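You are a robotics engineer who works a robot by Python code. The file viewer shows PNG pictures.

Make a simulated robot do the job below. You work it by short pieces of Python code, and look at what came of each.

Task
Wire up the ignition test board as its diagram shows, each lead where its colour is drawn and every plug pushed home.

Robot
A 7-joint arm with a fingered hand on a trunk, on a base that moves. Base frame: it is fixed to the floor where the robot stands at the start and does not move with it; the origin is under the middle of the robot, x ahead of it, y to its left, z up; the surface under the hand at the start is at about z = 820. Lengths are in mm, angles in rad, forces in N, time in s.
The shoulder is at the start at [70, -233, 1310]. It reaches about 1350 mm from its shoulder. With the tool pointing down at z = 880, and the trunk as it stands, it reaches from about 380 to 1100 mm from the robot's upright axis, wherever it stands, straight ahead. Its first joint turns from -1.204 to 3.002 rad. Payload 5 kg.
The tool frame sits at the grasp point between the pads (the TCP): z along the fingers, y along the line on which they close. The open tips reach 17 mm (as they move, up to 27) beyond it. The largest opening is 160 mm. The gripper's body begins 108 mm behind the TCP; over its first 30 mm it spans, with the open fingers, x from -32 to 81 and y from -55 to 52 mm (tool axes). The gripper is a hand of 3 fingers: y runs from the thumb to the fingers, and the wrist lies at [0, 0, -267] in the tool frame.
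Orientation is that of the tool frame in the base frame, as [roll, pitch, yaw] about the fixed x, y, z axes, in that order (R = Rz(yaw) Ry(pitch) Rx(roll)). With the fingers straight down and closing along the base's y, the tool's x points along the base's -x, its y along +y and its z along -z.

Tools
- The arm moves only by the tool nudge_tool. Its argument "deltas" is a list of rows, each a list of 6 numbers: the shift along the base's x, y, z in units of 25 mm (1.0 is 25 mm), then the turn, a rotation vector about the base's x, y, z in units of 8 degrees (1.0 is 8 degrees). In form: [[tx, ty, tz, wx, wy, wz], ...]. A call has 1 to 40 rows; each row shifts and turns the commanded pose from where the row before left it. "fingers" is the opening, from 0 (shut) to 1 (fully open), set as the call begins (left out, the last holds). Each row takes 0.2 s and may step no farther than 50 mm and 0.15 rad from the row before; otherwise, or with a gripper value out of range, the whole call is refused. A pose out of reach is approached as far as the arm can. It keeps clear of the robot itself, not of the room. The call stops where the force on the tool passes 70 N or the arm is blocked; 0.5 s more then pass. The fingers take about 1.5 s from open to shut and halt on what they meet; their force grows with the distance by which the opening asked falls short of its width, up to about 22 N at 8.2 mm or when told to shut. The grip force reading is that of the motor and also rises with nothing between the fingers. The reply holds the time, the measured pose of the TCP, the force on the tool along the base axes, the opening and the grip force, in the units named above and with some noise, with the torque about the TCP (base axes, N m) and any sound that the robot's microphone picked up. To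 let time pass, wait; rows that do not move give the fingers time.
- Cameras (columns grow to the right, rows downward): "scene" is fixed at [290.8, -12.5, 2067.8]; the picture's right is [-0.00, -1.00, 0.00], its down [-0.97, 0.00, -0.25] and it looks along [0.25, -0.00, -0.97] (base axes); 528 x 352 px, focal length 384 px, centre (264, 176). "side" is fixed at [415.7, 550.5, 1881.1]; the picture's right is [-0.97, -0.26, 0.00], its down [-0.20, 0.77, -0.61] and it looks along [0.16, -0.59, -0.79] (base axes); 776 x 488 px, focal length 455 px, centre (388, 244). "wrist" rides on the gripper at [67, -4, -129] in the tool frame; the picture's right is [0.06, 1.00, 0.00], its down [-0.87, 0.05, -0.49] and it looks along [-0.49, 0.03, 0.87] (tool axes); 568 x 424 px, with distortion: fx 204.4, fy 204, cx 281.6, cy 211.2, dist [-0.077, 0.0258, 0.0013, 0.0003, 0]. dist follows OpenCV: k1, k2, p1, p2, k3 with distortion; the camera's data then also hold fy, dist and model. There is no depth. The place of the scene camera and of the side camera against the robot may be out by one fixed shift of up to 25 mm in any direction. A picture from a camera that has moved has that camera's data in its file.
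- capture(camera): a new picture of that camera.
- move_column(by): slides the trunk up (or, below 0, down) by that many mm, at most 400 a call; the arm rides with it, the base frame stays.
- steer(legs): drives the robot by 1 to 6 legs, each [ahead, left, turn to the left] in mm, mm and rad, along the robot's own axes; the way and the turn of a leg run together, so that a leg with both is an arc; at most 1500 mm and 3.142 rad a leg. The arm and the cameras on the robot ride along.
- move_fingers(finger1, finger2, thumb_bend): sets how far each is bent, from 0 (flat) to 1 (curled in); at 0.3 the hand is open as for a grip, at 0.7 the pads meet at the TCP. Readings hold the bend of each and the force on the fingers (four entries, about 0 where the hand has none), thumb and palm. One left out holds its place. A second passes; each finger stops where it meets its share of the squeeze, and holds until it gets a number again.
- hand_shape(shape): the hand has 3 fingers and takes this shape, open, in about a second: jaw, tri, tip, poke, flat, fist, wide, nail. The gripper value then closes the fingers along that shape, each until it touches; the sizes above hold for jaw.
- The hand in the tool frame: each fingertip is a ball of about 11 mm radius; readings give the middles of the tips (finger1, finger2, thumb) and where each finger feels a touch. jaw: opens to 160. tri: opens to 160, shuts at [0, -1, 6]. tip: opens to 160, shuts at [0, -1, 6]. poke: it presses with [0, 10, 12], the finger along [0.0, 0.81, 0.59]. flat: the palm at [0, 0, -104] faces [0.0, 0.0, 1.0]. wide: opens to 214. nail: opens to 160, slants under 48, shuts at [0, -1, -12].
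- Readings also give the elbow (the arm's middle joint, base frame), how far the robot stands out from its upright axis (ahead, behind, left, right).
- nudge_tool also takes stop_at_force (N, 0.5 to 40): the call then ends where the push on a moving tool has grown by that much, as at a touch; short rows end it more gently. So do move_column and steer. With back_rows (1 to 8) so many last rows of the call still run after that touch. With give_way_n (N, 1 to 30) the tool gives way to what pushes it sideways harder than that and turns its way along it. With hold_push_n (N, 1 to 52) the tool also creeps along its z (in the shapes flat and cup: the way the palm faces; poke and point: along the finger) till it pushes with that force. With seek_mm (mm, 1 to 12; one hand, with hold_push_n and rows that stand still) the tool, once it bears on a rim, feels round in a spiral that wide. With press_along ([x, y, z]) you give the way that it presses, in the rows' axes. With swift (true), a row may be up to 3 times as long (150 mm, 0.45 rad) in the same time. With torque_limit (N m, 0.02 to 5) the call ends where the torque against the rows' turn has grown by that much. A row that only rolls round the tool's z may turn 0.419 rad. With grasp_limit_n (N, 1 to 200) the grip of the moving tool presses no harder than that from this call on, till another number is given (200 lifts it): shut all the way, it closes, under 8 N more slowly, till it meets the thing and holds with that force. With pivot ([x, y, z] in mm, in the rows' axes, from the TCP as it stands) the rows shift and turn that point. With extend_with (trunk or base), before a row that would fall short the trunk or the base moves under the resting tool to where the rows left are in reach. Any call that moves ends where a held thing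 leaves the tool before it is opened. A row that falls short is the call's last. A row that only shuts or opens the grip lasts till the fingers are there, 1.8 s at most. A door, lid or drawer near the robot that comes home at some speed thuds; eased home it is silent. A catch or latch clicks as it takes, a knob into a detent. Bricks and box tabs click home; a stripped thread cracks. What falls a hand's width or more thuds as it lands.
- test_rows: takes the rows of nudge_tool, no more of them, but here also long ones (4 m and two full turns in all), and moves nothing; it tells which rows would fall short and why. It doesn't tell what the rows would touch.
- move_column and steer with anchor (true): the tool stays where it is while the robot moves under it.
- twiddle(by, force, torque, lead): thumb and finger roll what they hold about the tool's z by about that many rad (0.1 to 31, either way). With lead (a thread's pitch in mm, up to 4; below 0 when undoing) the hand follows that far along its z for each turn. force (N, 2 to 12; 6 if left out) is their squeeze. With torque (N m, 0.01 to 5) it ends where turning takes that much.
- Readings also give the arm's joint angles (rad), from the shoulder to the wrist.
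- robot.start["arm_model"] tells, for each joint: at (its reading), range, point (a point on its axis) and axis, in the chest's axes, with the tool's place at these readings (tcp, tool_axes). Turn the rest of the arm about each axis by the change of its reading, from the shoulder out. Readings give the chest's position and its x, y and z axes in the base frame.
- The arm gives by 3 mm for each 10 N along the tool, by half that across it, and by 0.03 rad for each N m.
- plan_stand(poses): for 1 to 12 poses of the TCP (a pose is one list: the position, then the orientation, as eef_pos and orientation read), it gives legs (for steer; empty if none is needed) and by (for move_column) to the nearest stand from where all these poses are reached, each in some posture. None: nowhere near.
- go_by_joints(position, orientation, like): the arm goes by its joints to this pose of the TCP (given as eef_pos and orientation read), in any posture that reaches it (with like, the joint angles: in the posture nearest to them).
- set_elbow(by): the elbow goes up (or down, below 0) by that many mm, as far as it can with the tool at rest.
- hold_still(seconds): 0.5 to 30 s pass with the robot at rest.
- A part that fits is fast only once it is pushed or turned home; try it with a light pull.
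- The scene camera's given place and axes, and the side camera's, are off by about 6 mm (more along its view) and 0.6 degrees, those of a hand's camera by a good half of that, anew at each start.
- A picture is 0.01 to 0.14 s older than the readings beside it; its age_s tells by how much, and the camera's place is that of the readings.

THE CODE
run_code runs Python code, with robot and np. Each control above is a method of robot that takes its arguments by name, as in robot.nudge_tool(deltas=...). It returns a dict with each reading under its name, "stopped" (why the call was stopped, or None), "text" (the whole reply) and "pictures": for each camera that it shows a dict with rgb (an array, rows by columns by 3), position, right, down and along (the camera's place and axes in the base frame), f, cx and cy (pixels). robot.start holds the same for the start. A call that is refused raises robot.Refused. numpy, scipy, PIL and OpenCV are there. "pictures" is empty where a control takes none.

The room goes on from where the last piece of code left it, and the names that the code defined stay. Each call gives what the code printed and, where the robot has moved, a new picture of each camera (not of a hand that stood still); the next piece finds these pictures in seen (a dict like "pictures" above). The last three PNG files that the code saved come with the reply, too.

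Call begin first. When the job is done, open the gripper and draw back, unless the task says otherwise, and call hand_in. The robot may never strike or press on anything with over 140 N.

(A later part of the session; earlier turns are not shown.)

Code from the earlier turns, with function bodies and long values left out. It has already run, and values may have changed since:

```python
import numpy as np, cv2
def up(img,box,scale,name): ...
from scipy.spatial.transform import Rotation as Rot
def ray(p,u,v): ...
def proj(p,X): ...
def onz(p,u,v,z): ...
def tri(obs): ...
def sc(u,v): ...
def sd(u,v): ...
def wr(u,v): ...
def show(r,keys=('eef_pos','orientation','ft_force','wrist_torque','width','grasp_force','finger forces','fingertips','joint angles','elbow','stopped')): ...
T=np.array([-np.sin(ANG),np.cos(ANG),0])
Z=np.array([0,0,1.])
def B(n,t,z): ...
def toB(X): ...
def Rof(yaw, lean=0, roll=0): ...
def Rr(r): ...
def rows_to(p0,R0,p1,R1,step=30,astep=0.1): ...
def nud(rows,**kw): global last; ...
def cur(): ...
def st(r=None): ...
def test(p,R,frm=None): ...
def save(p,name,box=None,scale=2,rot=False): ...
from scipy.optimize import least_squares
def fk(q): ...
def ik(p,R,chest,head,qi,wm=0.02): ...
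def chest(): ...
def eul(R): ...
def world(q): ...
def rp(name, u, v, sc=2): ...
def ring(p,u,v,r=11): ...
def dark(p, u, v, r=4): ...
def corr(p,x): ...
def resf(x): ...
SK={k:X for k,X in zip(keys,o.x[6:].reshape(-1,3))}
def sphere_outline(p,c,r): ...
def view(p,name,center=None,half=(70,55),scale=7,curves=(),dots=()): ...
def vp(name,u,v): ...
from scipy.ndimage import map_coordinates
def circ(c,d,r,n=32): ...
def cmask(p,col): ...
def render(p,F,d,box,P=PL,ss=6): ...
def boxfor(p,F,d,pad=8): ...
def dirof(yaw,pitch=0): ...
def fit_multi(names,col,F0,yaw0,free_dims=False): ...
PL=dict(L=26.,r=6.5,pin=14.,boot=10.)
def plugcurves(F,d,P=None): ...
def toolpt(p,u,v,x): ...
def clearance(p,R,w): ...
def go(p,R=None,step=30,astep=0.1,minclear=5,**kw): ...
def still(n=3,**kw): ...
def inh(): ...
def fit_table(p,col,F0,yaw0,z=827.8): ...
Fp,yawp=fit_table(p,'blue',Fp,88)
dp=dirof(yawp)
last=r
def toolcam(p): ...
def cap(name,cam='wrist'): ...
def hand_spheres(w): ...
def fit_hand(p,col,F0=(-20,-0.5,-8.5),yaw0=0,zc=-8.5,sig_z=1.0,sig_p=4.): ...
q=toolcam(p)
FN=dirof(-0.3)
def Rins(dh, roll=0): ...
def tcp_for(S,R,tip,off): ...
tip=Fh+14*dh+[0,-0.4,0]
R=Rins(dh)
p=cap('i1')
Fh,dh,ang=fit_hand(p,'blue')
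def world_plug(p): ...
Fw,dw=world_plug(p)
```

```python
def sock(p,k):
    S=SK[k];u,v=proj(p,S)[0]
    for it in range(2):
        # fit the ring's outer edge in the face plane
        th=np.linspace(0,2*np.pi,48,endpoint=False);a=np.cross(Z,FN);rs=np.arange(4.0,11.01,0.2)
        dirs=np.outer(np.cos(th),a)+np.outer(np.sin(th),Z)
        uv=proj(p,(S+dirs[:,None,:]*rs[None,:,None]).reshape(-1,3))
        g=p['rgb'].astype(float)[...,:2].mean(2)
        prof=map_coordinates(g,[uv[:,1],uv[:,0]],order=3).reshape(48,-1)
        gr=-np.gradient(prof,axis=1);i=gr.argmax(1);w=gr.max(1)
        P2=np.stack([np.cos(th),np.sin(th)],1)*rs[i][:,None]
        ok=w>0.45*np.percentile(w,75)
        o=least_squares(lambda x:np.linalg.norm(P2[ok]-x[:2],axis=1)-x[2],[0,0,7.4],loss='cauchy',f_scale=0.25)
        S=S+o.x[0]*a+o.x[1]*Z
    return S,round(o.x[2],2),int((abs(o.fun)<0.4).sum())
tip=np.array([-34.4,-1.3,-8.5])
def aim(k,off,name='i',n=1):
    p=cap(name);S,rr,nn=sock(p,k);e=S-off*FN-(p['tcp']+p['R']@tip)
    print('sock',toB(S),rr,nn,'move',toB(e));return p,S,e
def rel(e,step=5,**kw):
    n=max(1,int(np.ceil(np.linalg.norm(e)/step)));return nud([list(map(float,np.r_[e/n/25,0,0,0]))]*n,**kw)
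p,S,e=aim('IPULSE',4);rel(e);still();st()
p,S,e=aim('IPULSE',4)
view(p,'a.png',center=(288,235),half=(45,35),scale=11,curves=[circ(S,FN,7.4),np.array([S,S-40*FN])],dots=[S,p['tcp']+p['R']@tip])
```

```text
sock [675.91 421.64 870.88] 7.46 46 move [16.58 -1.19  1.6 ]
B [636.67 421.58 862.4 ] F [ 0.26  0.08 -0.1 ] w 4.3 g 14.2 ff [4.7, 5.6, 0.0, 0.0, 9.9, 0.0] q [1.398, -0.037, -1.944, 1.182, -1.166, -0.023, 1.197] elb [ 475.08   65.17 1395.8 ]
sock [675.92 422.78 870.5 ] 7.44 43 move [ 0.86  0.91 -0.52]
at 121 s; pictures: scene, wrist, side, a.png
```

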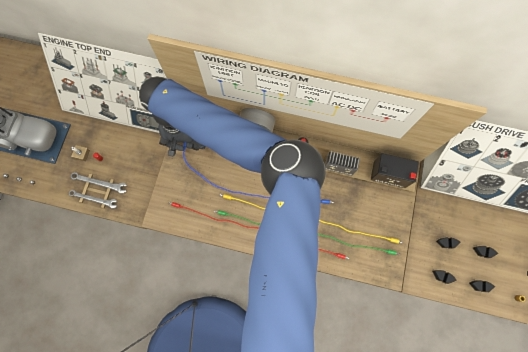

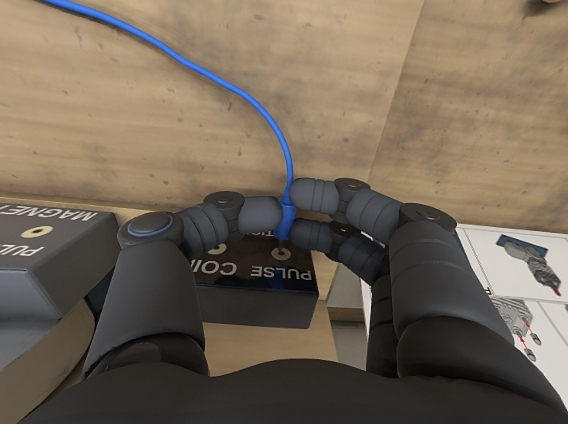

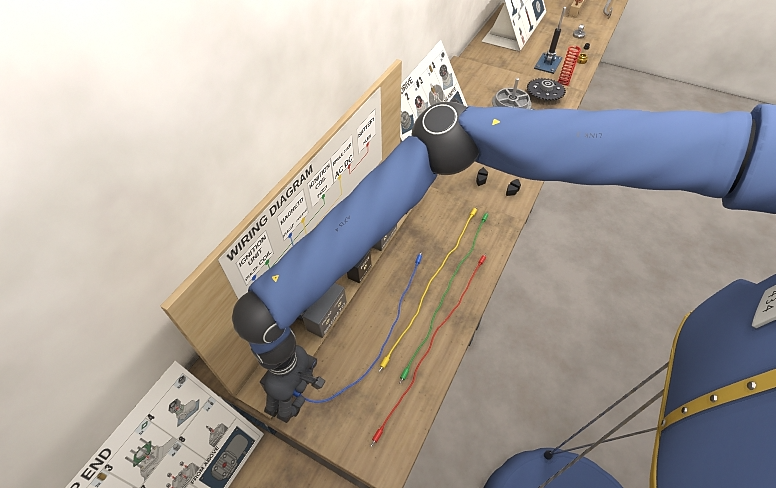

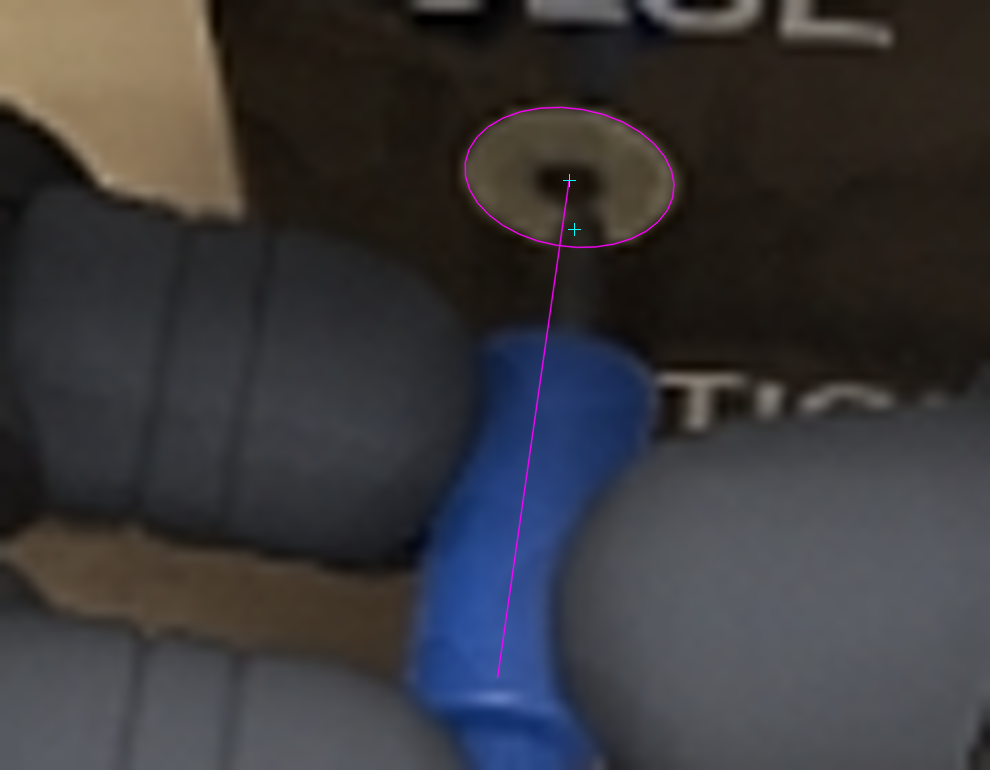

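```python
rel(e);still(2)
def depth(k): return (cur()[0]+cur()[1]@tip-SK[k])@FN
def push(k,n,step=1.5,fmax=5):
    for i in range(n):
        r=nud([list(map(float,np.r_[FN*step/25,0,0,0]))]+[[0]*6]*3)
        F=toB(r['mean force']);print('depth %.1f'%depth(k),'F',F,'ff',r['finger forces'][:2],r['finger forces'][4],r.get('sound'),[l for l in r['text'].split('\n') if 'sound' in l or 'click' in l or 'heard' in l])
        if -F[0]>fmax or r['stopped']:break
push('IPULSE',9)
inh();p=cap('i2');S=SK['IPULSE']
view(p,'a.png',center=(288,235),half=(45,35),scale=11,dots=[S,p['tcp']+p['R']@tip])
```

```text
depth -2.1 F [-0.18  0.24  0.27] ff [4.8, 5.7] 9.9 None []
depth -1.2 F [0.24 0.17 0.11] ff [4.7, 5.8] 9.8 None []
depth 0.8 F [-1.83  0.15 -0.69] ff [5.0, 5.9] 9.5 None []
depth 2.5 F [-1.23  0.1  -1.04] ff [5.6, 5.0] 10.6 None []
depth 4.2 F [-2.56  0.42 -0.81] ff [5.4, 5.8] 10.3 None []
depth 4.4 F [-3.59  0.55 -0.1 ] ff [5.3, 6.2] 10.1 None []
depth 7.8 F [-3.7   0.4  -0.51] ff [5.7, 5.8] 10.5 None []
depth 6.9 F [-5.54  0.77 -0.21] ff [5.7, 6.3] 10.5 None []
{'width': 3.6, 'grasp_force': 13.6, 'finger forces': [5.7, 6.3, 0.1, 0.0, 10.5, 0.0], 'fingertips': [[14.9, 10.4, -11.4], [-15.5, 13.1, -10.6], [0.0, -14.3, -13.7]], 'touch': [[12.0, 2.4, -4.6], [-14.7, 6.1, -8.5], [-1.5, -6.4, -6.9]], 'ft_force': [-5.2, 1.6, -0.1]}
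at 129 s; pictures: scene, wrist, side, a.png
```

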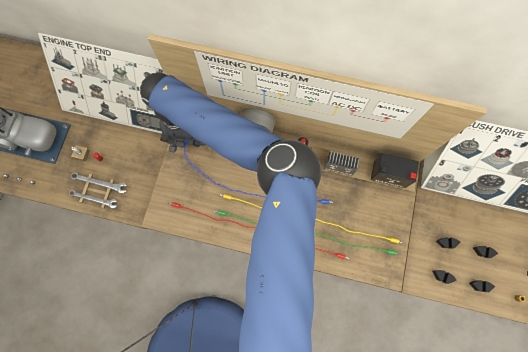

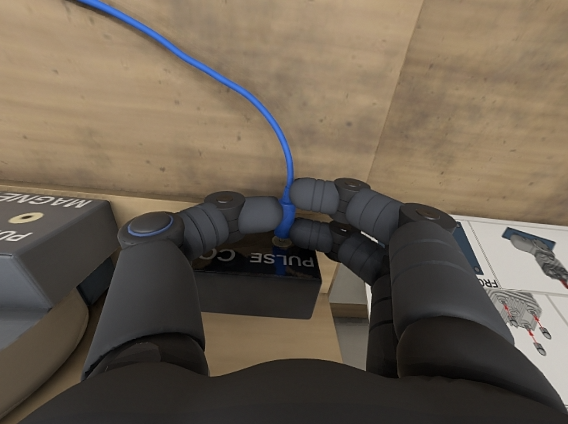

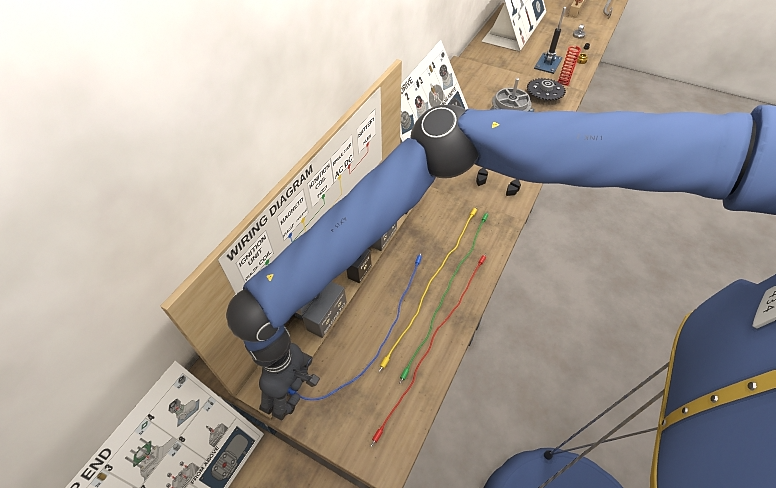

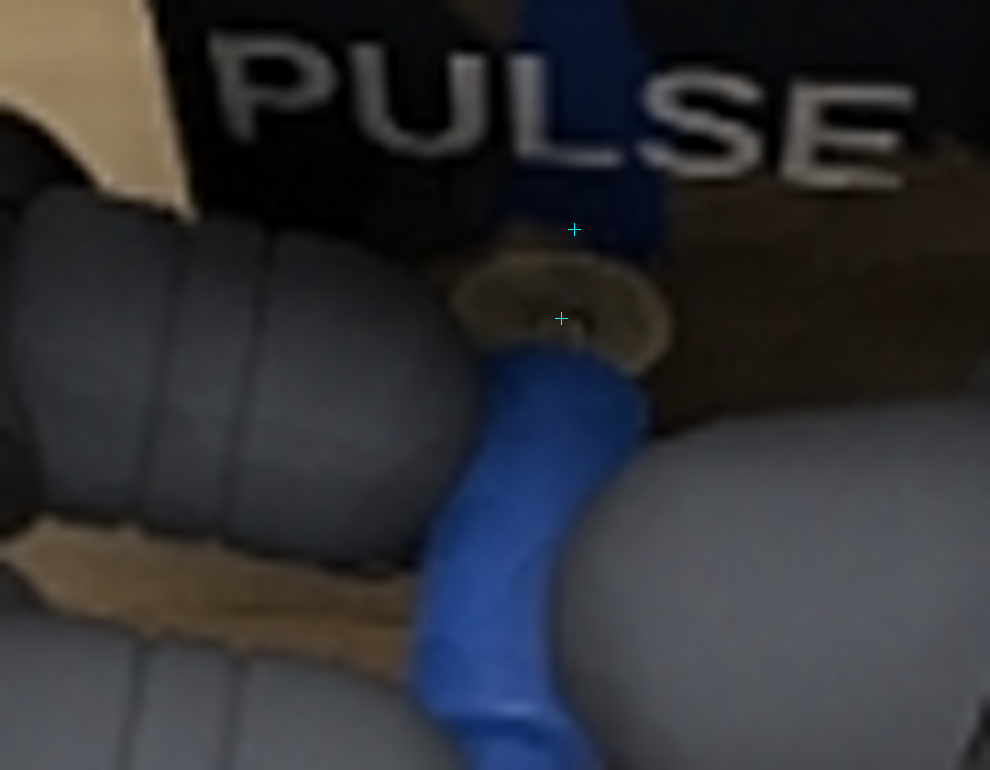

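```python
def push(k,n,step=1.5,fmax=5,dz=0):
    for i in range(n):
        r=nud([list(map(float,np.r_[(FN*step+Z*dz)/25,0,0,0]))]+[[0]*6]*3)
        F=toB(r['mean force']);print('depth %.1f'%depth(k),'F',F,'ff',r['finger forces'][:2],r['finger forces'][4],r['touch'],[l for l in r['text'].split('\n') if 'sound' in l or 'click' in l or 'heard' in l])
        if -F[0]>fmax or r['stopped']:break
push('IPULSE',1,step=0.5,dz=-1.2,fmax=12)
push('IPULSE',4,step=1.2,fmax=11)
p=cap('i3');S=SK['IPULSE']
view(p,'a.png',center=(288,225),half=(55,45),scale=9,dots=[S,p['tcp']+p['R']@tip]);print(last['text'])
```

```text
depth 8.3 F [-7.26  0.37  1.71] ff [5.9, 6.3] 12.3 [[12.0, 2.5, -4.4], [-15.1, 6.4, -7.7], [-1.9, -6.1, -7.1]] []
depth 8.6 F [-10.28  -0.08   1.  ] ff [6.5, 6.2] 12.7 [[12.4, 2.4, -5.0], [-15.2, 5.7, -8.5], [-1.5, -5.7, -7.0]] []
depth 8.7 F [-10.97  -0.47   1.15] ff [6.6, 6.1] 12.9 [[11.6, 3.1, -5.4], [-15.2, 6.0, -8.3], [-2.2, -6.4, -6.4]] []
depth 9.4 F [-13.01   0.81   1.51] ff [7.5, 6.8] 12.4 [[11.7, 3.6, -4.8], [-14.6, 6.4, -8.2], [-2.4, -6.1, -6.6]] []
time_s: 132.8
eef_pos: [732.4, 256.3, 862.6]
orientation: [3.138, -0.006, 2.946]
ft_force: [-13.0, 2.7, 2.1]
mean force: [-12.45, 3.87, 1.51]
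wrist_torque: [-0.03, -0.05, 0.01]
width: 3.5
grasp_force: 14.4
shape: nail
bend: [0.74, 0.73, 0.6]
finger forces: [7.5, 6.8, 0.1, 0.1, 12.4, 0.1]
fingertips: [[14.9, 10.4, -11.4], [-14.9, 12.4, -11.7], [0.0, -14.3, -13.7]]
touch: [[11.7, 3.6, -4.8], [-14.6, 6.4, -8.2], [-2.4, -6.1, -6.6]]
joint angles: [1.395, -0.052, -1.946, 1.126, -1.166, -0.003, 1.161]
elbow: [478.6, -47.6, 1394.6]
joints allow a turn about the tool's z of: [2.094, -4.538]
trunk travel left (down, up): [-897.0, 43.0]
robot x, y, heading: [-80.6, 271.0, -0.248]
stands out: [858.0, 280.0, 280.0, 307.0]
chest position: [-74.9, 267.5, 1506.2]
chest axes: [[0.97, -0.2431, -0.0041], [0.2431, 0.97, 0.001], [0.0037, -0.0019, 1.0]]
stops so far: 1, the hardest at 80 N
at 133 s; pictures: scene, wrist, side, a.png
```

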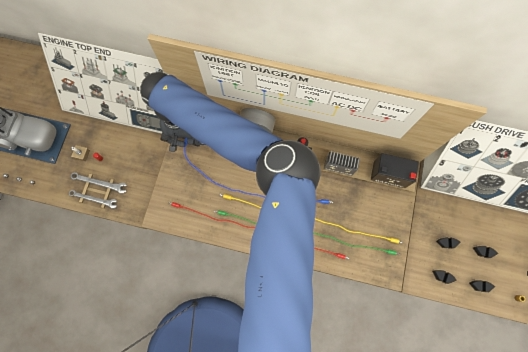

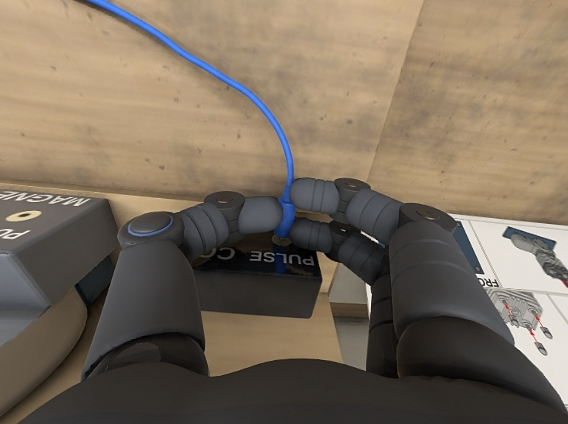

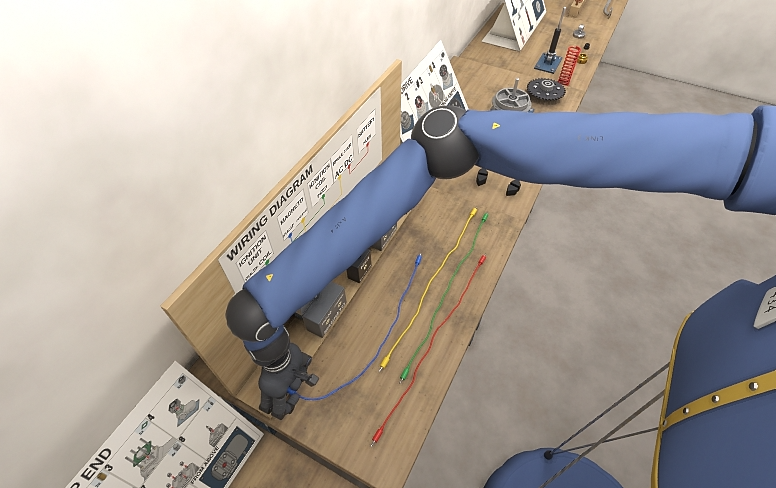

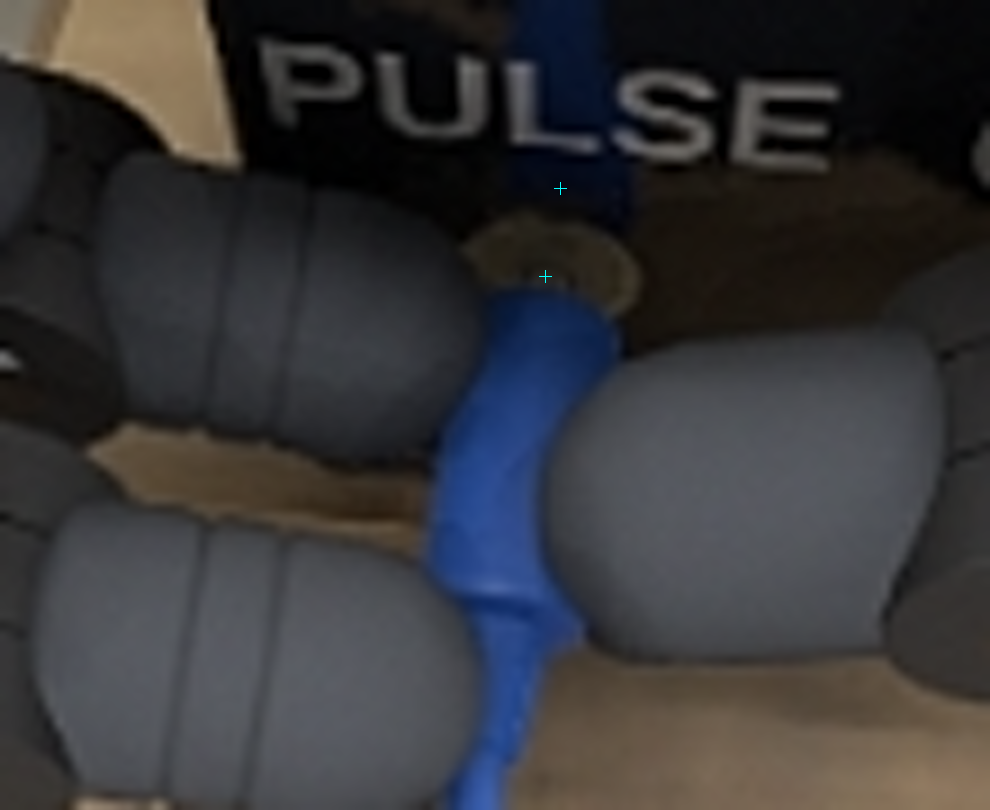

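```python
rel(-3.5*FN+1.0*Z);still(3);st();inh()
still(6,fingers=0.15);st();inh()
p=cap('i4');S=SK['IPULSE']
view(p,'a.png',center=(288,225),half=(55,45),scale=9,curves=plugcurves(S-6*FN,FN))
```

```text
B [650.29 420.99 862.4 ] F [-2.79  1.31 -0.8 ] w 3.6 g 13.8 ff [7.2, 6.5, 0.1, 0.1, 10.8, 0.0] q [1.396, -0.049, -1.944, 1.134, -1.168, -0.007, 1.166] elb [ 474.81   68.4  1394.4 ]
{'width': 3.6, 'grasp_force': 13.8, 'finger forces': [7.2, 6.5, 0.1, 0.1, 10.8, 0.0], 'fingertips': [[14.9, 10.4, -11.4], [-15.4, 13.1, -11.1], [0.0, -14.3, -13.7]], 'touch': [[11.4, 3.4, -5.5], [-14.7, 5.9, -8.1], [-3.0, -4.5, -6.8]], 'ft_force': [-2.2, 0.7, -0.8]}
B [650.61 420.55 862.6 ] F [-0.82  0.5  -0.32] w 25.1 g 0.1 ff [0.2, 0.0, 0.0, 0.0, 0.0, 0.0] q [1.396, -0.049, -1.944, 1.136, -1.168, -0.007, 1.166] elb [ 474.81   68.4  1394.4 ]
{'width': 25.1, 'grasp_force': 0.1, 'finger forces': [0.2, 0.0, 0.0, 0.0, 0.0, 0.0], 'fingertips': [[15.0, 22.8, -11.9], [-15.0, 22.1, -11.9], [0.5, -26.0, -12.9]], 'touch': None, 'ft_force': [0.4, -0.2, 0.6]}
at 136 s; pictures: scene, wrist, side, a.png
```

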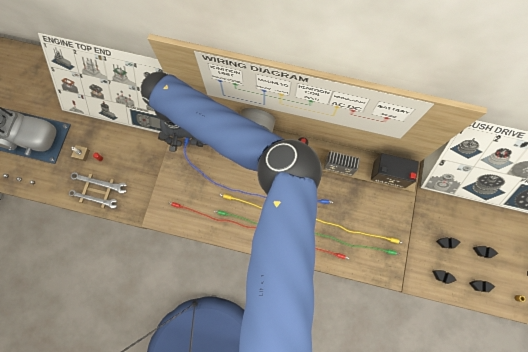

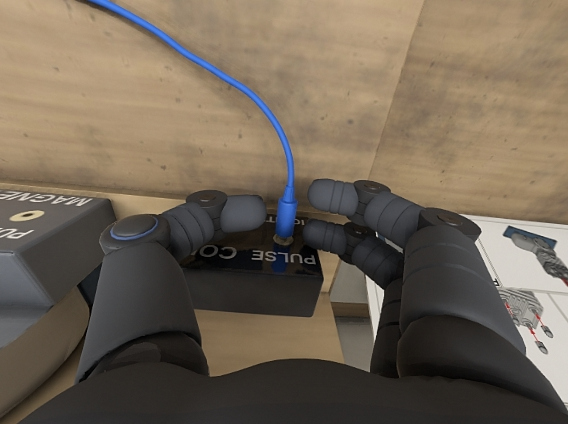

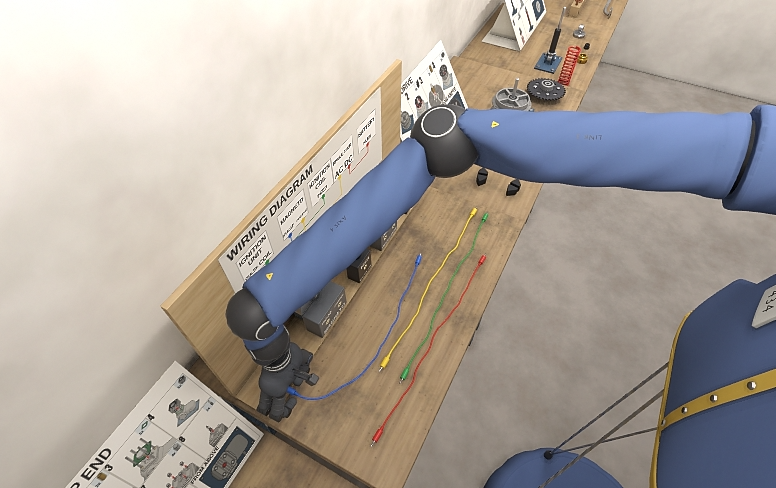

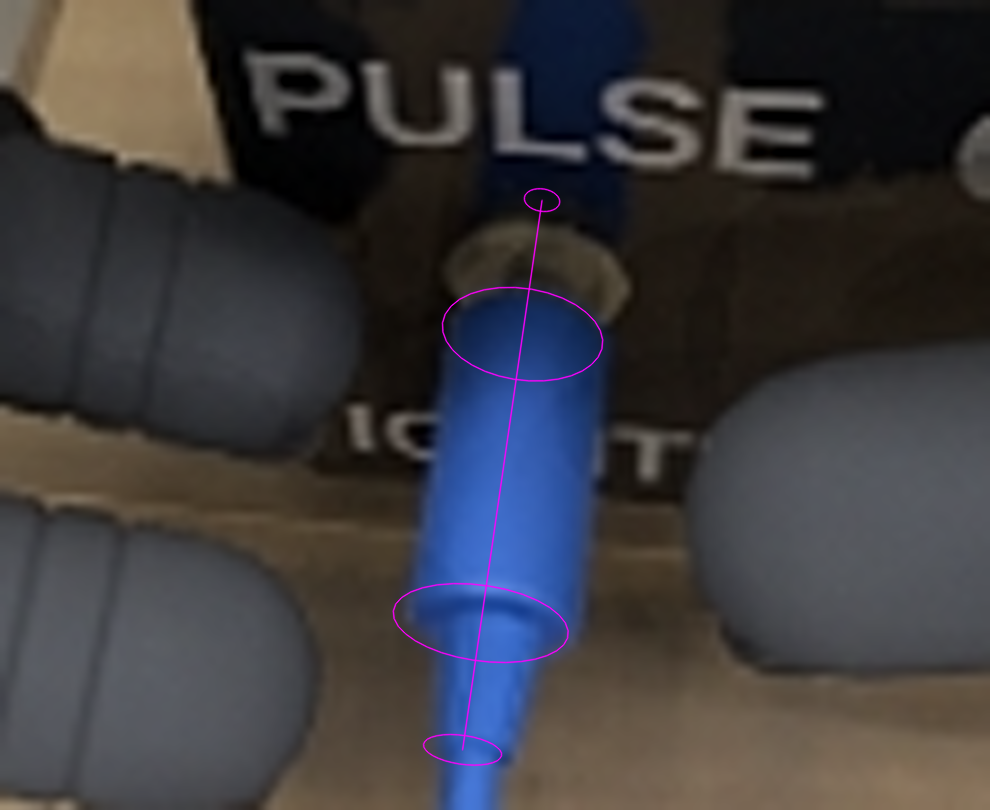

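```python
CP=np.array([-7.5,-0.5,-12.3])
def R2(lean,roll=0,phi=33):
    R=Rof(-0.3+phi);Tn=np.cross(Z,FN)
    return Rot.from_rotvec(FN*np.radians(roll)).as_matrix()@Rot.from_rotvec(-Tn*np.radians(lean)).as_matrix()@R
def gop(c,R,piv=CP,step=10,astep=0.08,minclear=3,**kw):
    # move so that tool point piv goes straight to c
    p0,R0=cur();c0=p0+R0@piv;rv=Rot.from_matrix(R@R0.T).as_rotvec()
    n=int(max(1,np.ceil(np.linalg.norm(c-c0)/step),np.ceil(np.linalg.norm(rv)/astep)));rows=[];pp=p0;w=max(last['width'],160*kw.get('fingers',0));cl=[]
    for i in range(1,n+1):
        Ri=Rot.from_rotvec(rv*i/n).as_matrix()@R0;pi=c0+(c-c0)*i/n-Ri@piv;cl.append(clearance(pi,Ri,w))
        rows.append(list(map(float,np.r_[(pi-pp)/25,rv/n/np.radians(8)])));pp=pi
    c_=min(cl,key=lambda a:a[0])
    if c_[0]<minclear: raise RuntimeError(f'clearance {c_} {cl}')
    return nud(rows,**kw)
Rp=R2(35);print(toB(Rp[:,2]))
S=SK['IPULSE']
for off in(44,32):print(clearance(S-off*FN-Rp@CP,Rp,38),clearance(S-off*FN-Rp@CP,Rp,0))
print(test(S-44*FN-Rp@CP,Rp))
still(4,fingers=0.22)
rel(-14*FN,step=7)
gop(S-44*FN-1*Z,Rp,stop_at_force=6);still();st()
p=cap('i5');view(p,'a.png',center=(288,215),half=(70,55),scale=7,curves=plugcurves(S-6*FN,FN),dots=[p['tcp']+p['R']@CP])
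```

```text
[ 0.57 -0.   -0.82]
(12.5, (0, 11)) (20.8, (0, 11))
(0.5, (0, 11)) (8.8, (0, 11))
every row is in reach
fingertips at the last pose, as now bent (base frame): [[691.0, 276.0, 853.0], [715.0, 287.0, 868.0], [713.0, 237.0, 876.0]]
B [633.49 417.31 858.1 ] F [ 0.08 -0.    0.03] w 34.0 g 0.0 ff [0.0, 0.0, 0.1, 0.1, 0.0, 0.1] q [1.459, -0.068, -2.189, 1.534, -0.988, -0.709, 1.044] elb [ 480.36   75.62 1417.7 ]
at 142 s; pictures: scene, wrist, side, a.png
```

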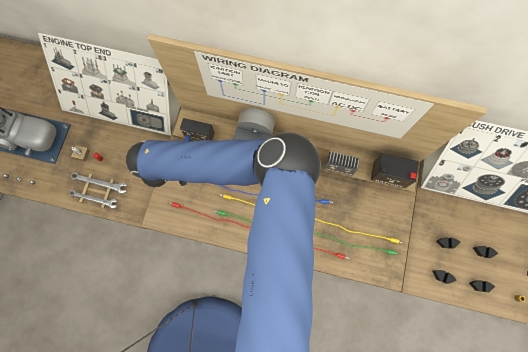

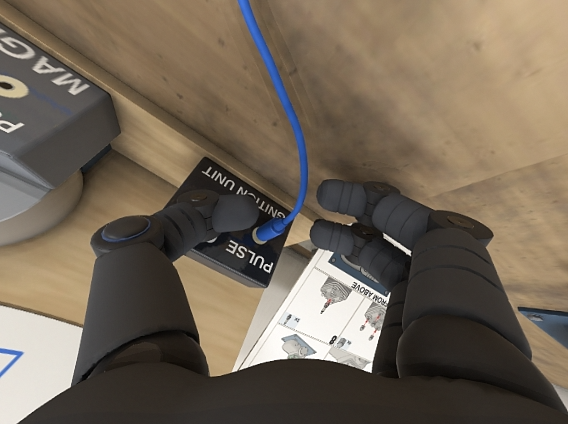

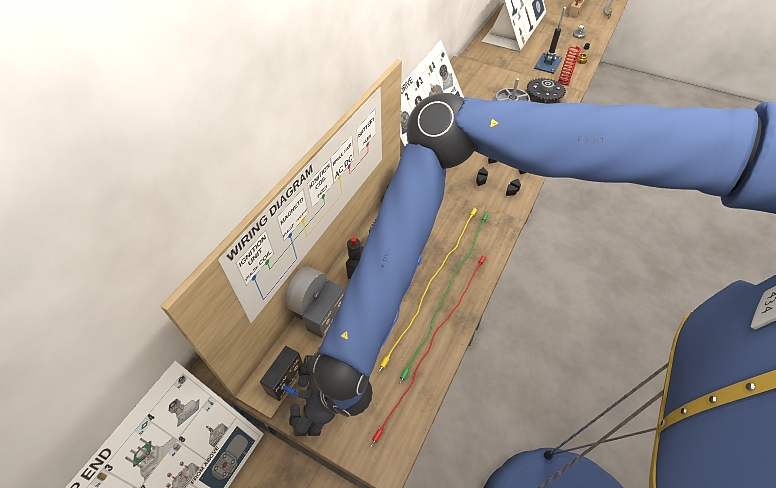

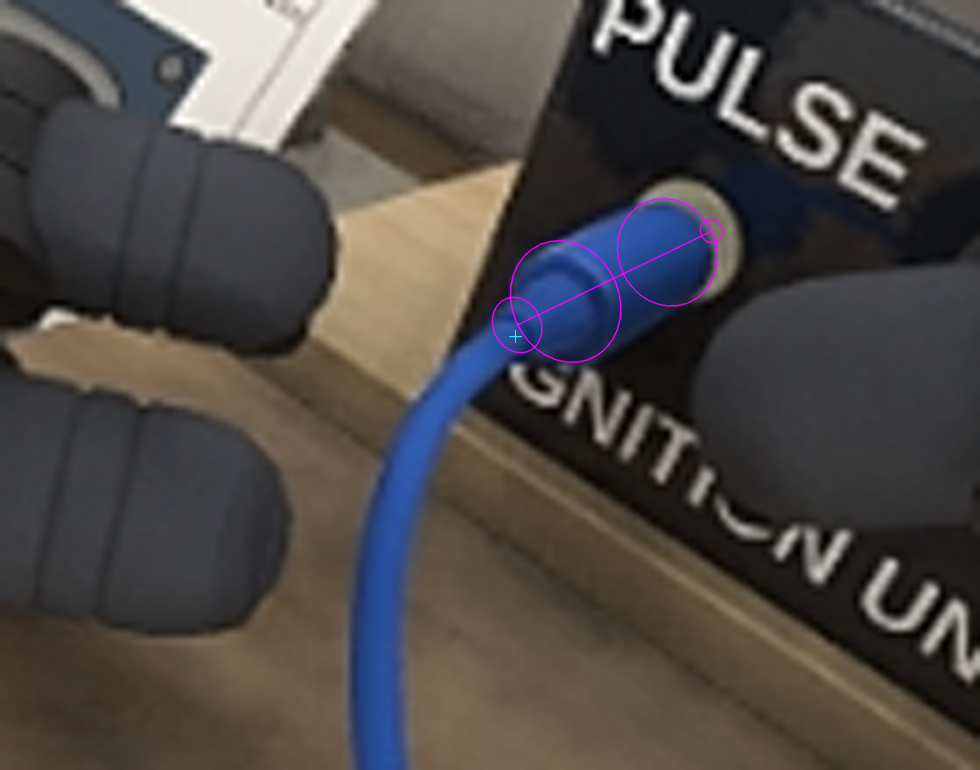

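```python
def cpoff(k): 
    c=cur()[0]+cur()[1]@CP;return toB(c-SK[k])
def push2(k,n,step=1.5,fmax=20,dz=0):
    for i in range(n):
        r=nud([list(map(float,np.r_[(FN*step+Z*dz)/25,0,0,0]))]+[[0]*6]*3)
        F=toB(r['mean force']);print('cp',cpoff(k),'F',F,'ff',r['finger forces'][:2],r['finger forces'][4],'w',r['width'],r['touch'],[l for l in r['text'].split('\n') if 'sound' in l or 'click' in l or 'heard' in l])
        if -F[0]>fmax or r['stopped']:break
rel(2.5*FN+0.8*Z)
still(6,fingers=0,grasp_limit_n=20);inh();st()
p=cap('i6');view(p,'a.png',center=(288,215),half=(70,55),scale=7,curves=plugcurves(S-6*FN,FN),dots=[p['tcp']+p['R']@CP])
push2('IPULSE',8,fmax=14)
p=cap('i7');view(p,'b.png',center=(288,215),half=(70,55),scale=7,curves=plugcurves(S-0*FN,FN),dots=[p['tcp']+p['R']@CP])
```

```text
{'width': 0.2, 'grasp_force': 20.6, 'finger forces': [0.0, 12.9, 0.1, 0.1, 10.8, 0.0], 'fingertips': [[14.8, -1.0, -14.8], [-15.0, 9.2, -9.7], [0.0, -9.0, -14.3]], 'touch': [None, [-14.2, 1.5, -4.3], [-2.1, -1.8, -11.1]], 'ft_force': [2.1, 2.3, 0.3]}
B [636.24 419.52 859.  ] F [ 0.27  0.76 -0.09] w 0.2 g 20.6 ff [0.0, 12.9, 0.1, 0.1, 10.8, 0.0] q [1.461, -0.068, -2.187, 1.529, -0.983, -0.703, 1.033] elb [ 479.22   72.67 1420.  ]
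cp [-41.15   0.62   1.71] F [-1.59  2.33 -0.38] ff [0.1, 14.0] 11.0 w 0.2 [None, [-13.7, 2.0, -3.8], [-2.1, -2.1, -11.2]] []
cp [-40.07   0.38   0.91] F [-3.89  2.25  0.15] ff [0.0, 16.0] 11.6 w 0.2 [None, [-14.8, 1.2, -5.1], [-2.2, -2.0, -10.7]] []
cp [-39.64   0.28   1.41] F [-6.97  2.57 -0.05] ff [0.0, 17.9] 11.0 w 0.2 [None, [-14.0, 1.4, -5.1], [-1.2, -1.2, -11.9]] []
cp [-38.2    1.13   0.51] F [-10.     3.1    0.12] ff [0.0, 19.5] 11.2 w 0.2 [None, [-14.4, 2.0, -5.5], [-1.6, -0.7, -12.2]] []
cp [-37.69   1.16   0.51] F [-12.58   2.44   0.08] ff [0.0, 20.4] 12.2 w 0.2 [None, [-15.4, 2.5, -5.9], [-1.6, -1.0, -11.7]] []
cp [-38.06   0.44   0.02] F [-15.48   2.31   0.6 ] ff [0.0, 21.5] 13.0 w 0.2 [None, [-14.7, 2.1, -7.0], [-1.6, -1.1, -11.7]] []
at 151 s; pictures: scene, wrist, side, a.png, b.png
```

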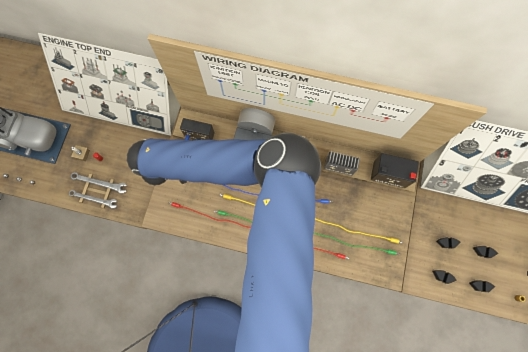

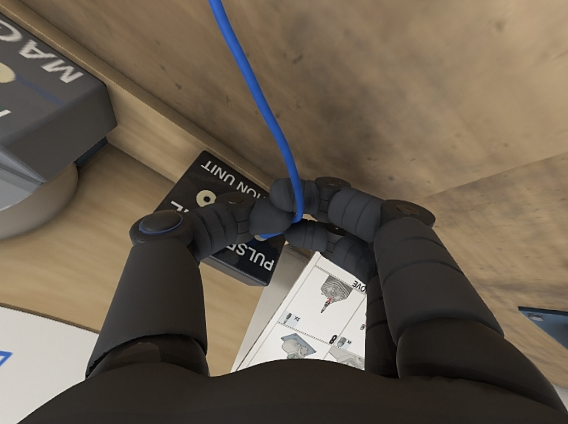

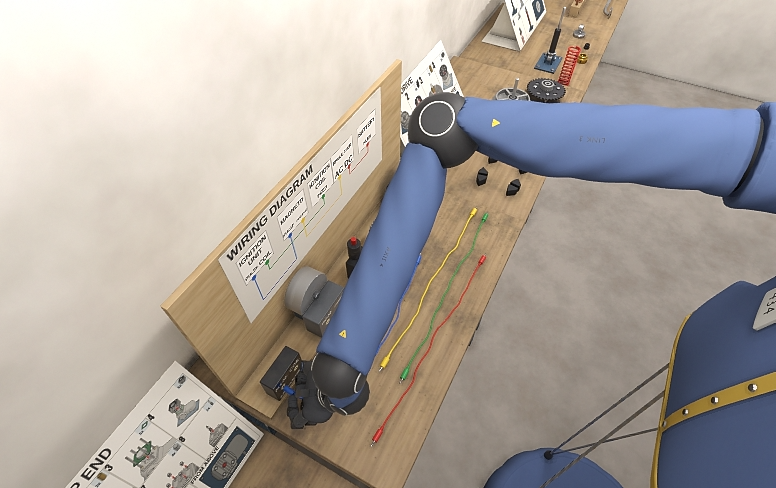

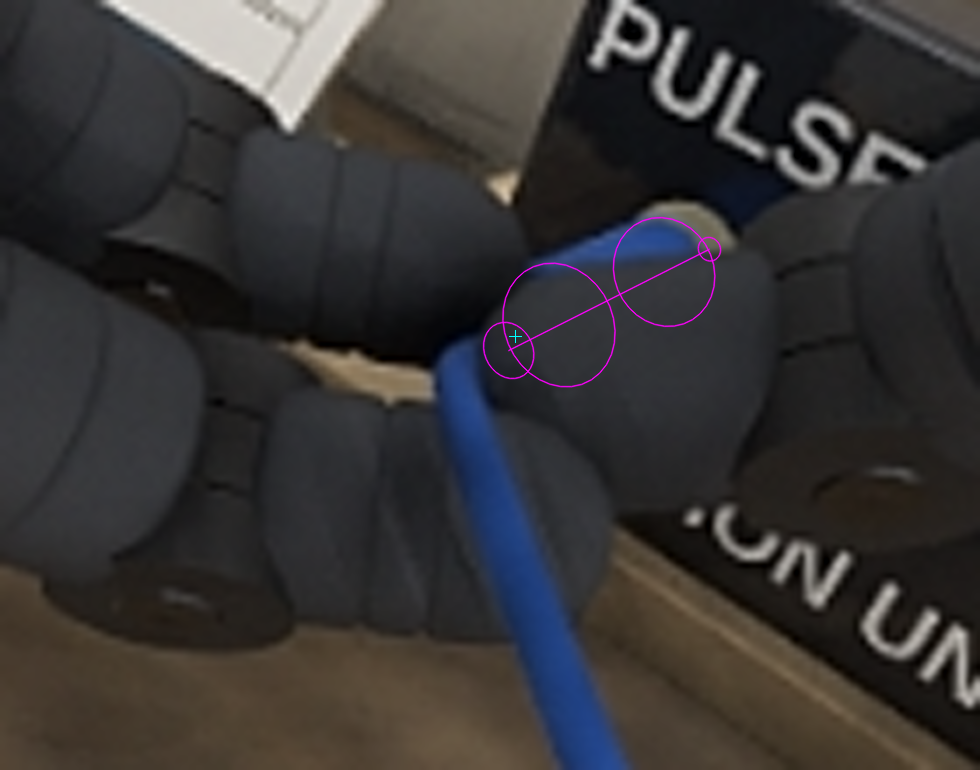

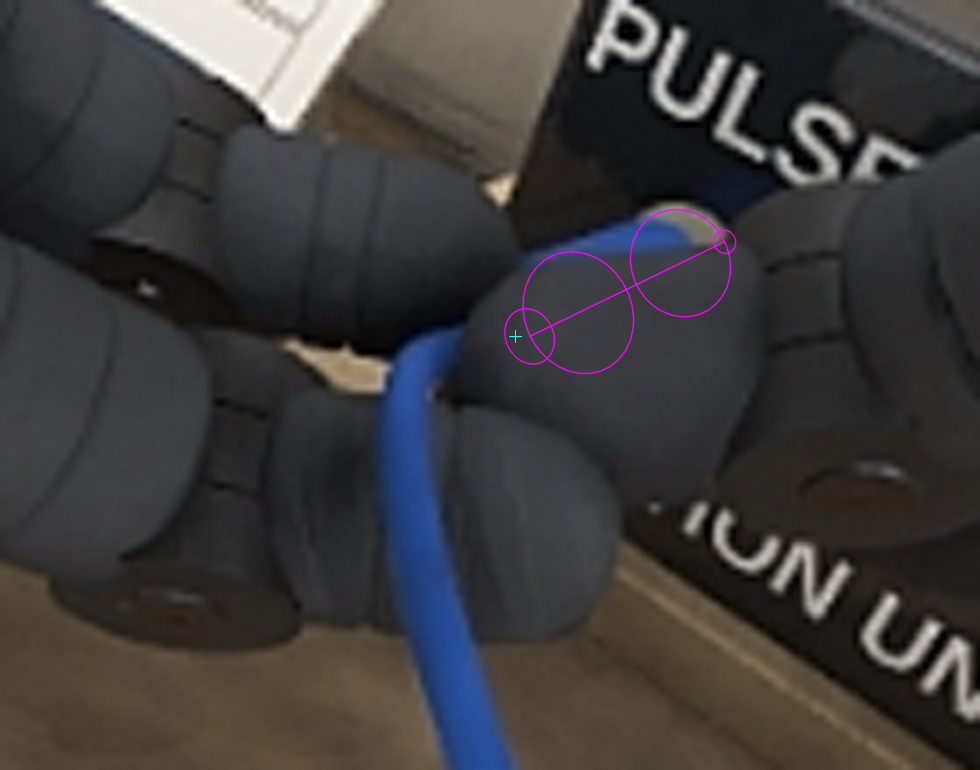

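```python
rel(1.0*T);still(3);st()
push2('IPULSE',6,fmax=23)
p=cap('i8');view(p,'b.png',center=(288,215),half=(70,55),scale=7,curves=plugcurves(S-0*FN,FN),dots=[p['tcp']+p['R']@CP]);inh()
```

```text
B [639.69 419.74 857.  ] F [-16.3    0.97   0.6 ] w 0.2 g 20.2 ff [0.1, 20.6, 0.0, 0.0, 14.6, 0.1] q [1.459, -0.068, -2.189, 1.52, -0.969, -0.7, 1.016] elb [ 479.08   76.23 1416.6 ]
cp [-37.97   1.42   0.31] F [-17.95  -0.43   0.6 ] ff [0.1, 21.3] 17.0 w 0.2 [None, [-15.1, 3.1, -6.0], [-3.9, -2.4, -10.9]] []
cp [-37.62   1.19   0.21] F [-21.25  -0.62   0.64] ff [0.0, 22.5] 18.0 w 0.2 [None, [-15.6, 3.7, -7.2], [-4.4, -2.3, -11.1]] []
cp [-38.08   1.19  -0.3 ] F [-25.28  -2.44   0.58] ff [0.1, 23.8] 21.4 w 0.2 [None, [-14.5, 2.9, -7.2], [-5.1, -2.2, -11.4]] []
{'width': 0.2, 'grasp_force': 19.9, 'finger forces': [0.1, 23.8, 0.0, 0.0, 21.4, 0.1], 'fingertips': [[14.8, -1.0, -14.8], [-15.1, 10.1, -11.6], [0.0, -6.7, -16.5]], 'touch': [None, [-14.5, 2.9, -7.2], [-5.1, -2.2, -11.4]], 'ft_force': [-25.2, 3.7, 2.0]}
at 154 s; pictures: scene, wrist, side, b.png
```

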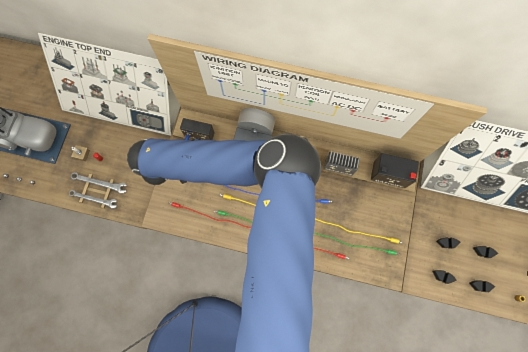

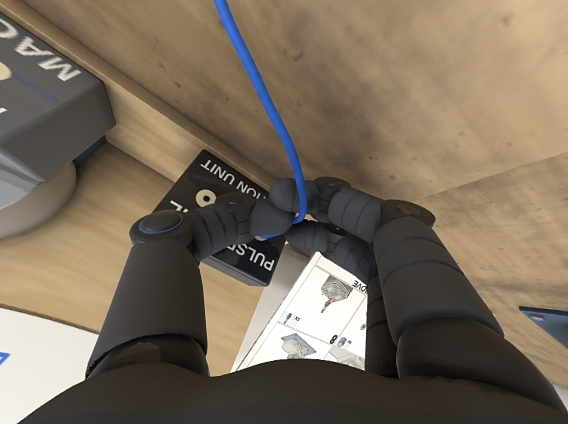

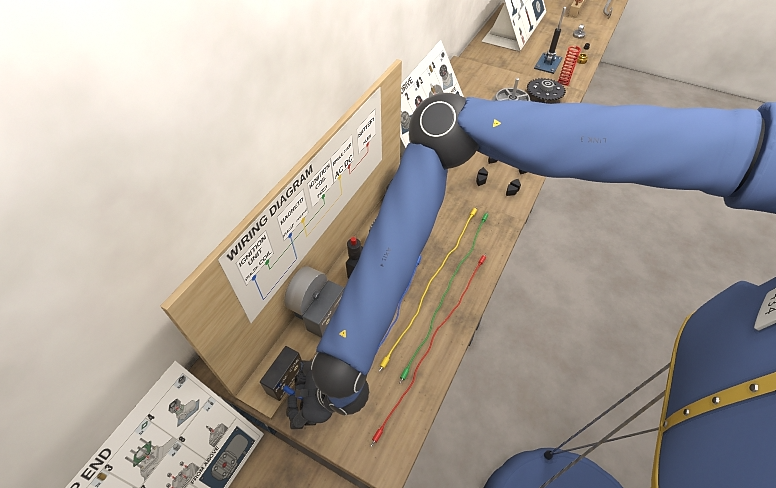

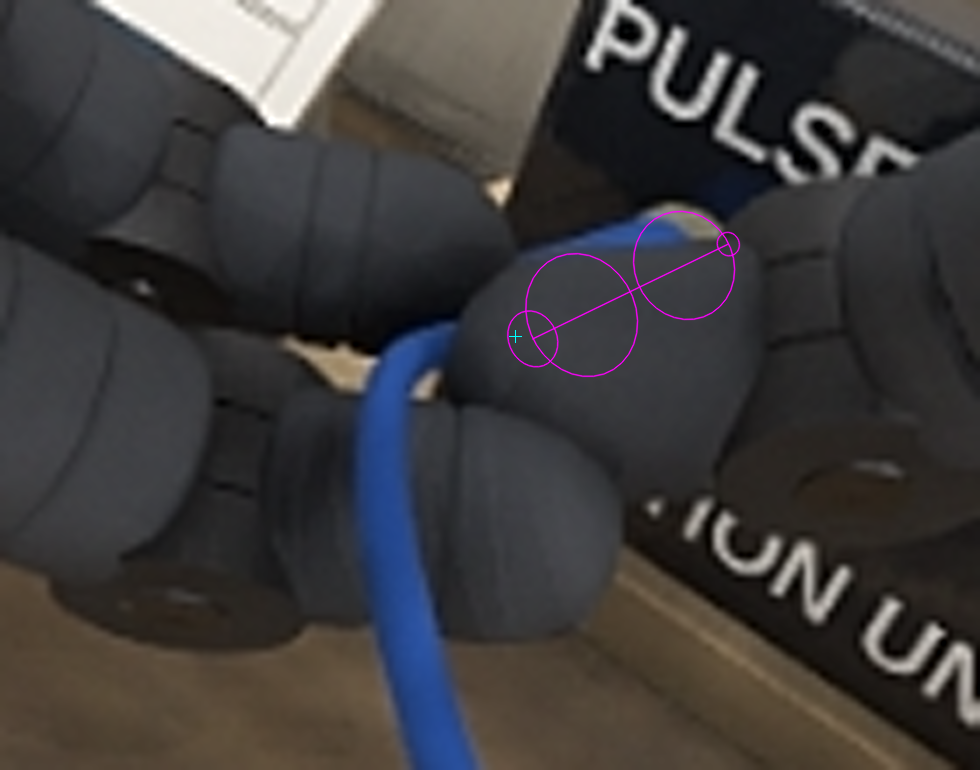

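```python
for i in range(3):
    rel(-4*FN);still(2);st()
still(6,fingers=0.22);st()
p=cap('j1');view(p,'a.png',center=proj(p,S-15*FN)[0],half=(45,35),scale=11,curves=plugcurves(S-6*FN,FN))
rel(B(-15,0,10));rel(B(0,0,50),step=15);st()
print(toB(last['eef_pos']))
```

```text
B [639.42 419.99 856.8 ] F [-17.77  -0.75   1.11] w 0.2 g 20.2 ff [0.0, 21.9, 0.0, 0.0, 16.5, 0.0] q [1.457, -0.066, -2.189, 1.517, -0.967, -0.702, 1.011] elb [ 476.93   73.65 1416.7 ]
B [639.52 420.84 857.5 ] F [-9.31  1.01  0.56] w 0.2 g 19.8 ff [0.0, 19.4, 0.1, 0.1, 12.6, 0.0] q [1.457, -0.066, -2.185, 1.52, -0.974, -0.703, 1.016] elb [ 476.93   73.65 1416.7 ]
B [639.15 419.41 858.4 ] F [-1.27  1.85  1.23] w 0.2 g 19.7 ff [0.1, 16.7, 0.0, 0.0, 12.1, 0.1] q [1.456, -0.065, -2.182, 1.524, -0.981, -0.705, 1.023] elb [ 479.46   76.33 1414.8 ]
B [638.98 418.85 857.7 ] F [-0.2   0.39  0.14] w 33.9 g 0.0 ff [0.0, 0.0, 0.0, 0.0, 0.1, 0.0] q [1.454, -0.065, -2.182, 1.522, -0.984, -0.705, 1.028] elb [ 479.03   72.62 1417.8 ]
B [622.78 418.61 917.4 ] F [ 0.8  -0.32 -0.1 ] w 33.9 g 0.1 ff [0.0, 0.1, 0.0, 0.1, 0.0, 0.0] q [1.504, -0.045, -2.121, 1.62, -1.093, -0.705, 1.107] elb [ 481.94   64.06 1457.9 ]
[622.78 418.61 917.4 ]
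at 162 s; pictures: scene, wrist, side, a.png
```

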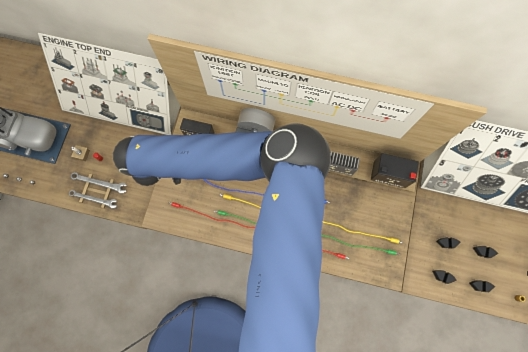

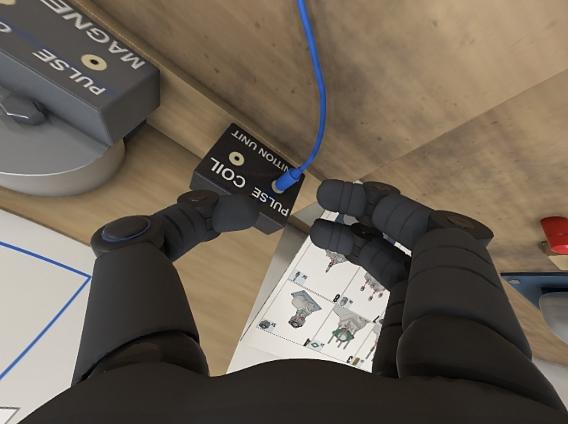

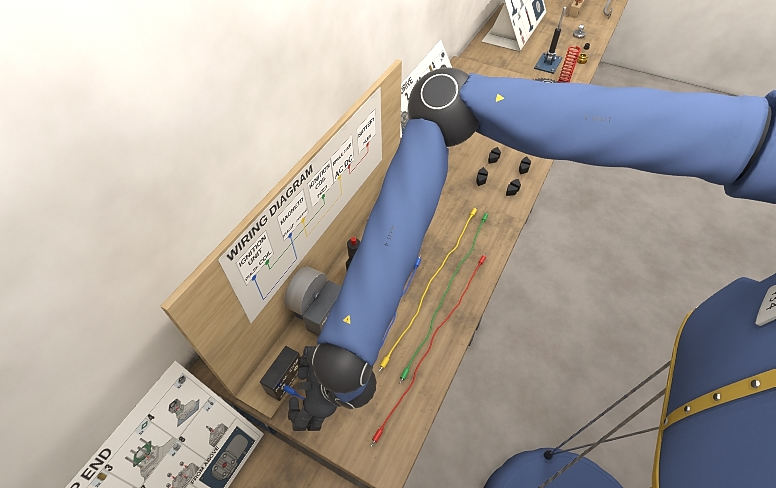

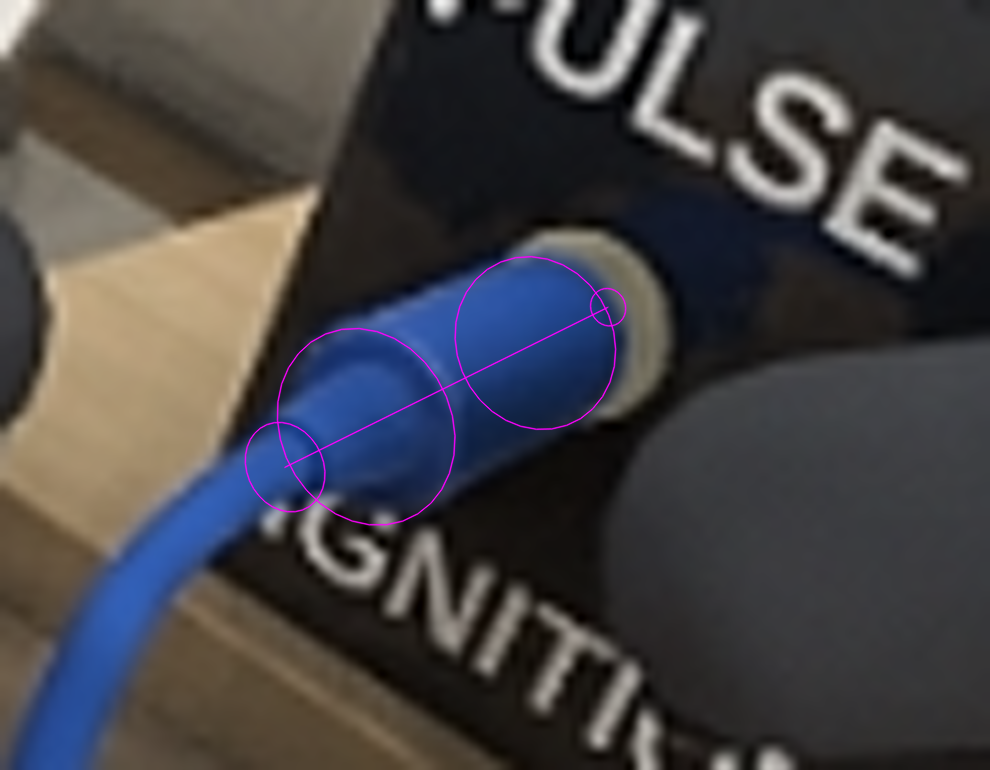

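```python
go(B(560,420,960),Rof(60,0));st()
print(test(B(560,420,960),Rof(175,0)))
go(B(560,420,960),Rof(175,0));st()
go(B(600,425,885),Rof(175,0),step=15,stop_at_force=6);still();st()
p=cap('j2');print(toB(p['position']));view(p,'a.png',center=proj(p,S-10*FN)[0],half=(60,45),scale=8,curves=plugcurves(S-6*FN,FN)+[circ(S,FN,7.4),circ(SK['COIL'],FN,7.4)])
view(p,'b.png',center=proj(p,S-10*FN)[0],half=(60,45),scale=8)
```

```text
B [561.08 419.62 960.6 ] F [-0.46  0.61  0.  ] w 33.9 g 0.0 ff [0.1, 0.0, 0.0, 0.0, 0.0, 0.1] q [1.587, 0.002, -2.018, 1.529, -1.122, 0.021, 0.48] elb [ 486.21   40.2  1506.8 ]
every row is in reach
fingertips at the last pose, as now bent (base frame): [[648.0, 245.0, 972.0], [620.0, 254.0, 971.0], [652.0, 303.0, 973.0]]
B [560.01 419.78 959.8 ] F [0.08 0.53 0.4 ] w 33.9 g 0.1 ff [0.1, 0.0, 0.0, 0.0, 0.0, 0.0] q [1.744, -0.087, -2.248, 1.566, -0.874, 0.171, -1.408] elb [ 480.39   85.2  1581.2 ]
B [599.63 425.32 885.  ] F [-0.44  0.03  0.16] w 33.9 g 0.1 ff [0.0, 0.0, 0.0, 0.1, 0.0, 0.0] q [1.564, -0.098, -2.21, 1.347, -0.942, 0.117, -1.576] elb [ 480.47   90.36 1490.6 ]
[ 666.09  426.32 1014.94]
at 173 s; pictures: scene, wrist, side, a.png, b.png
```

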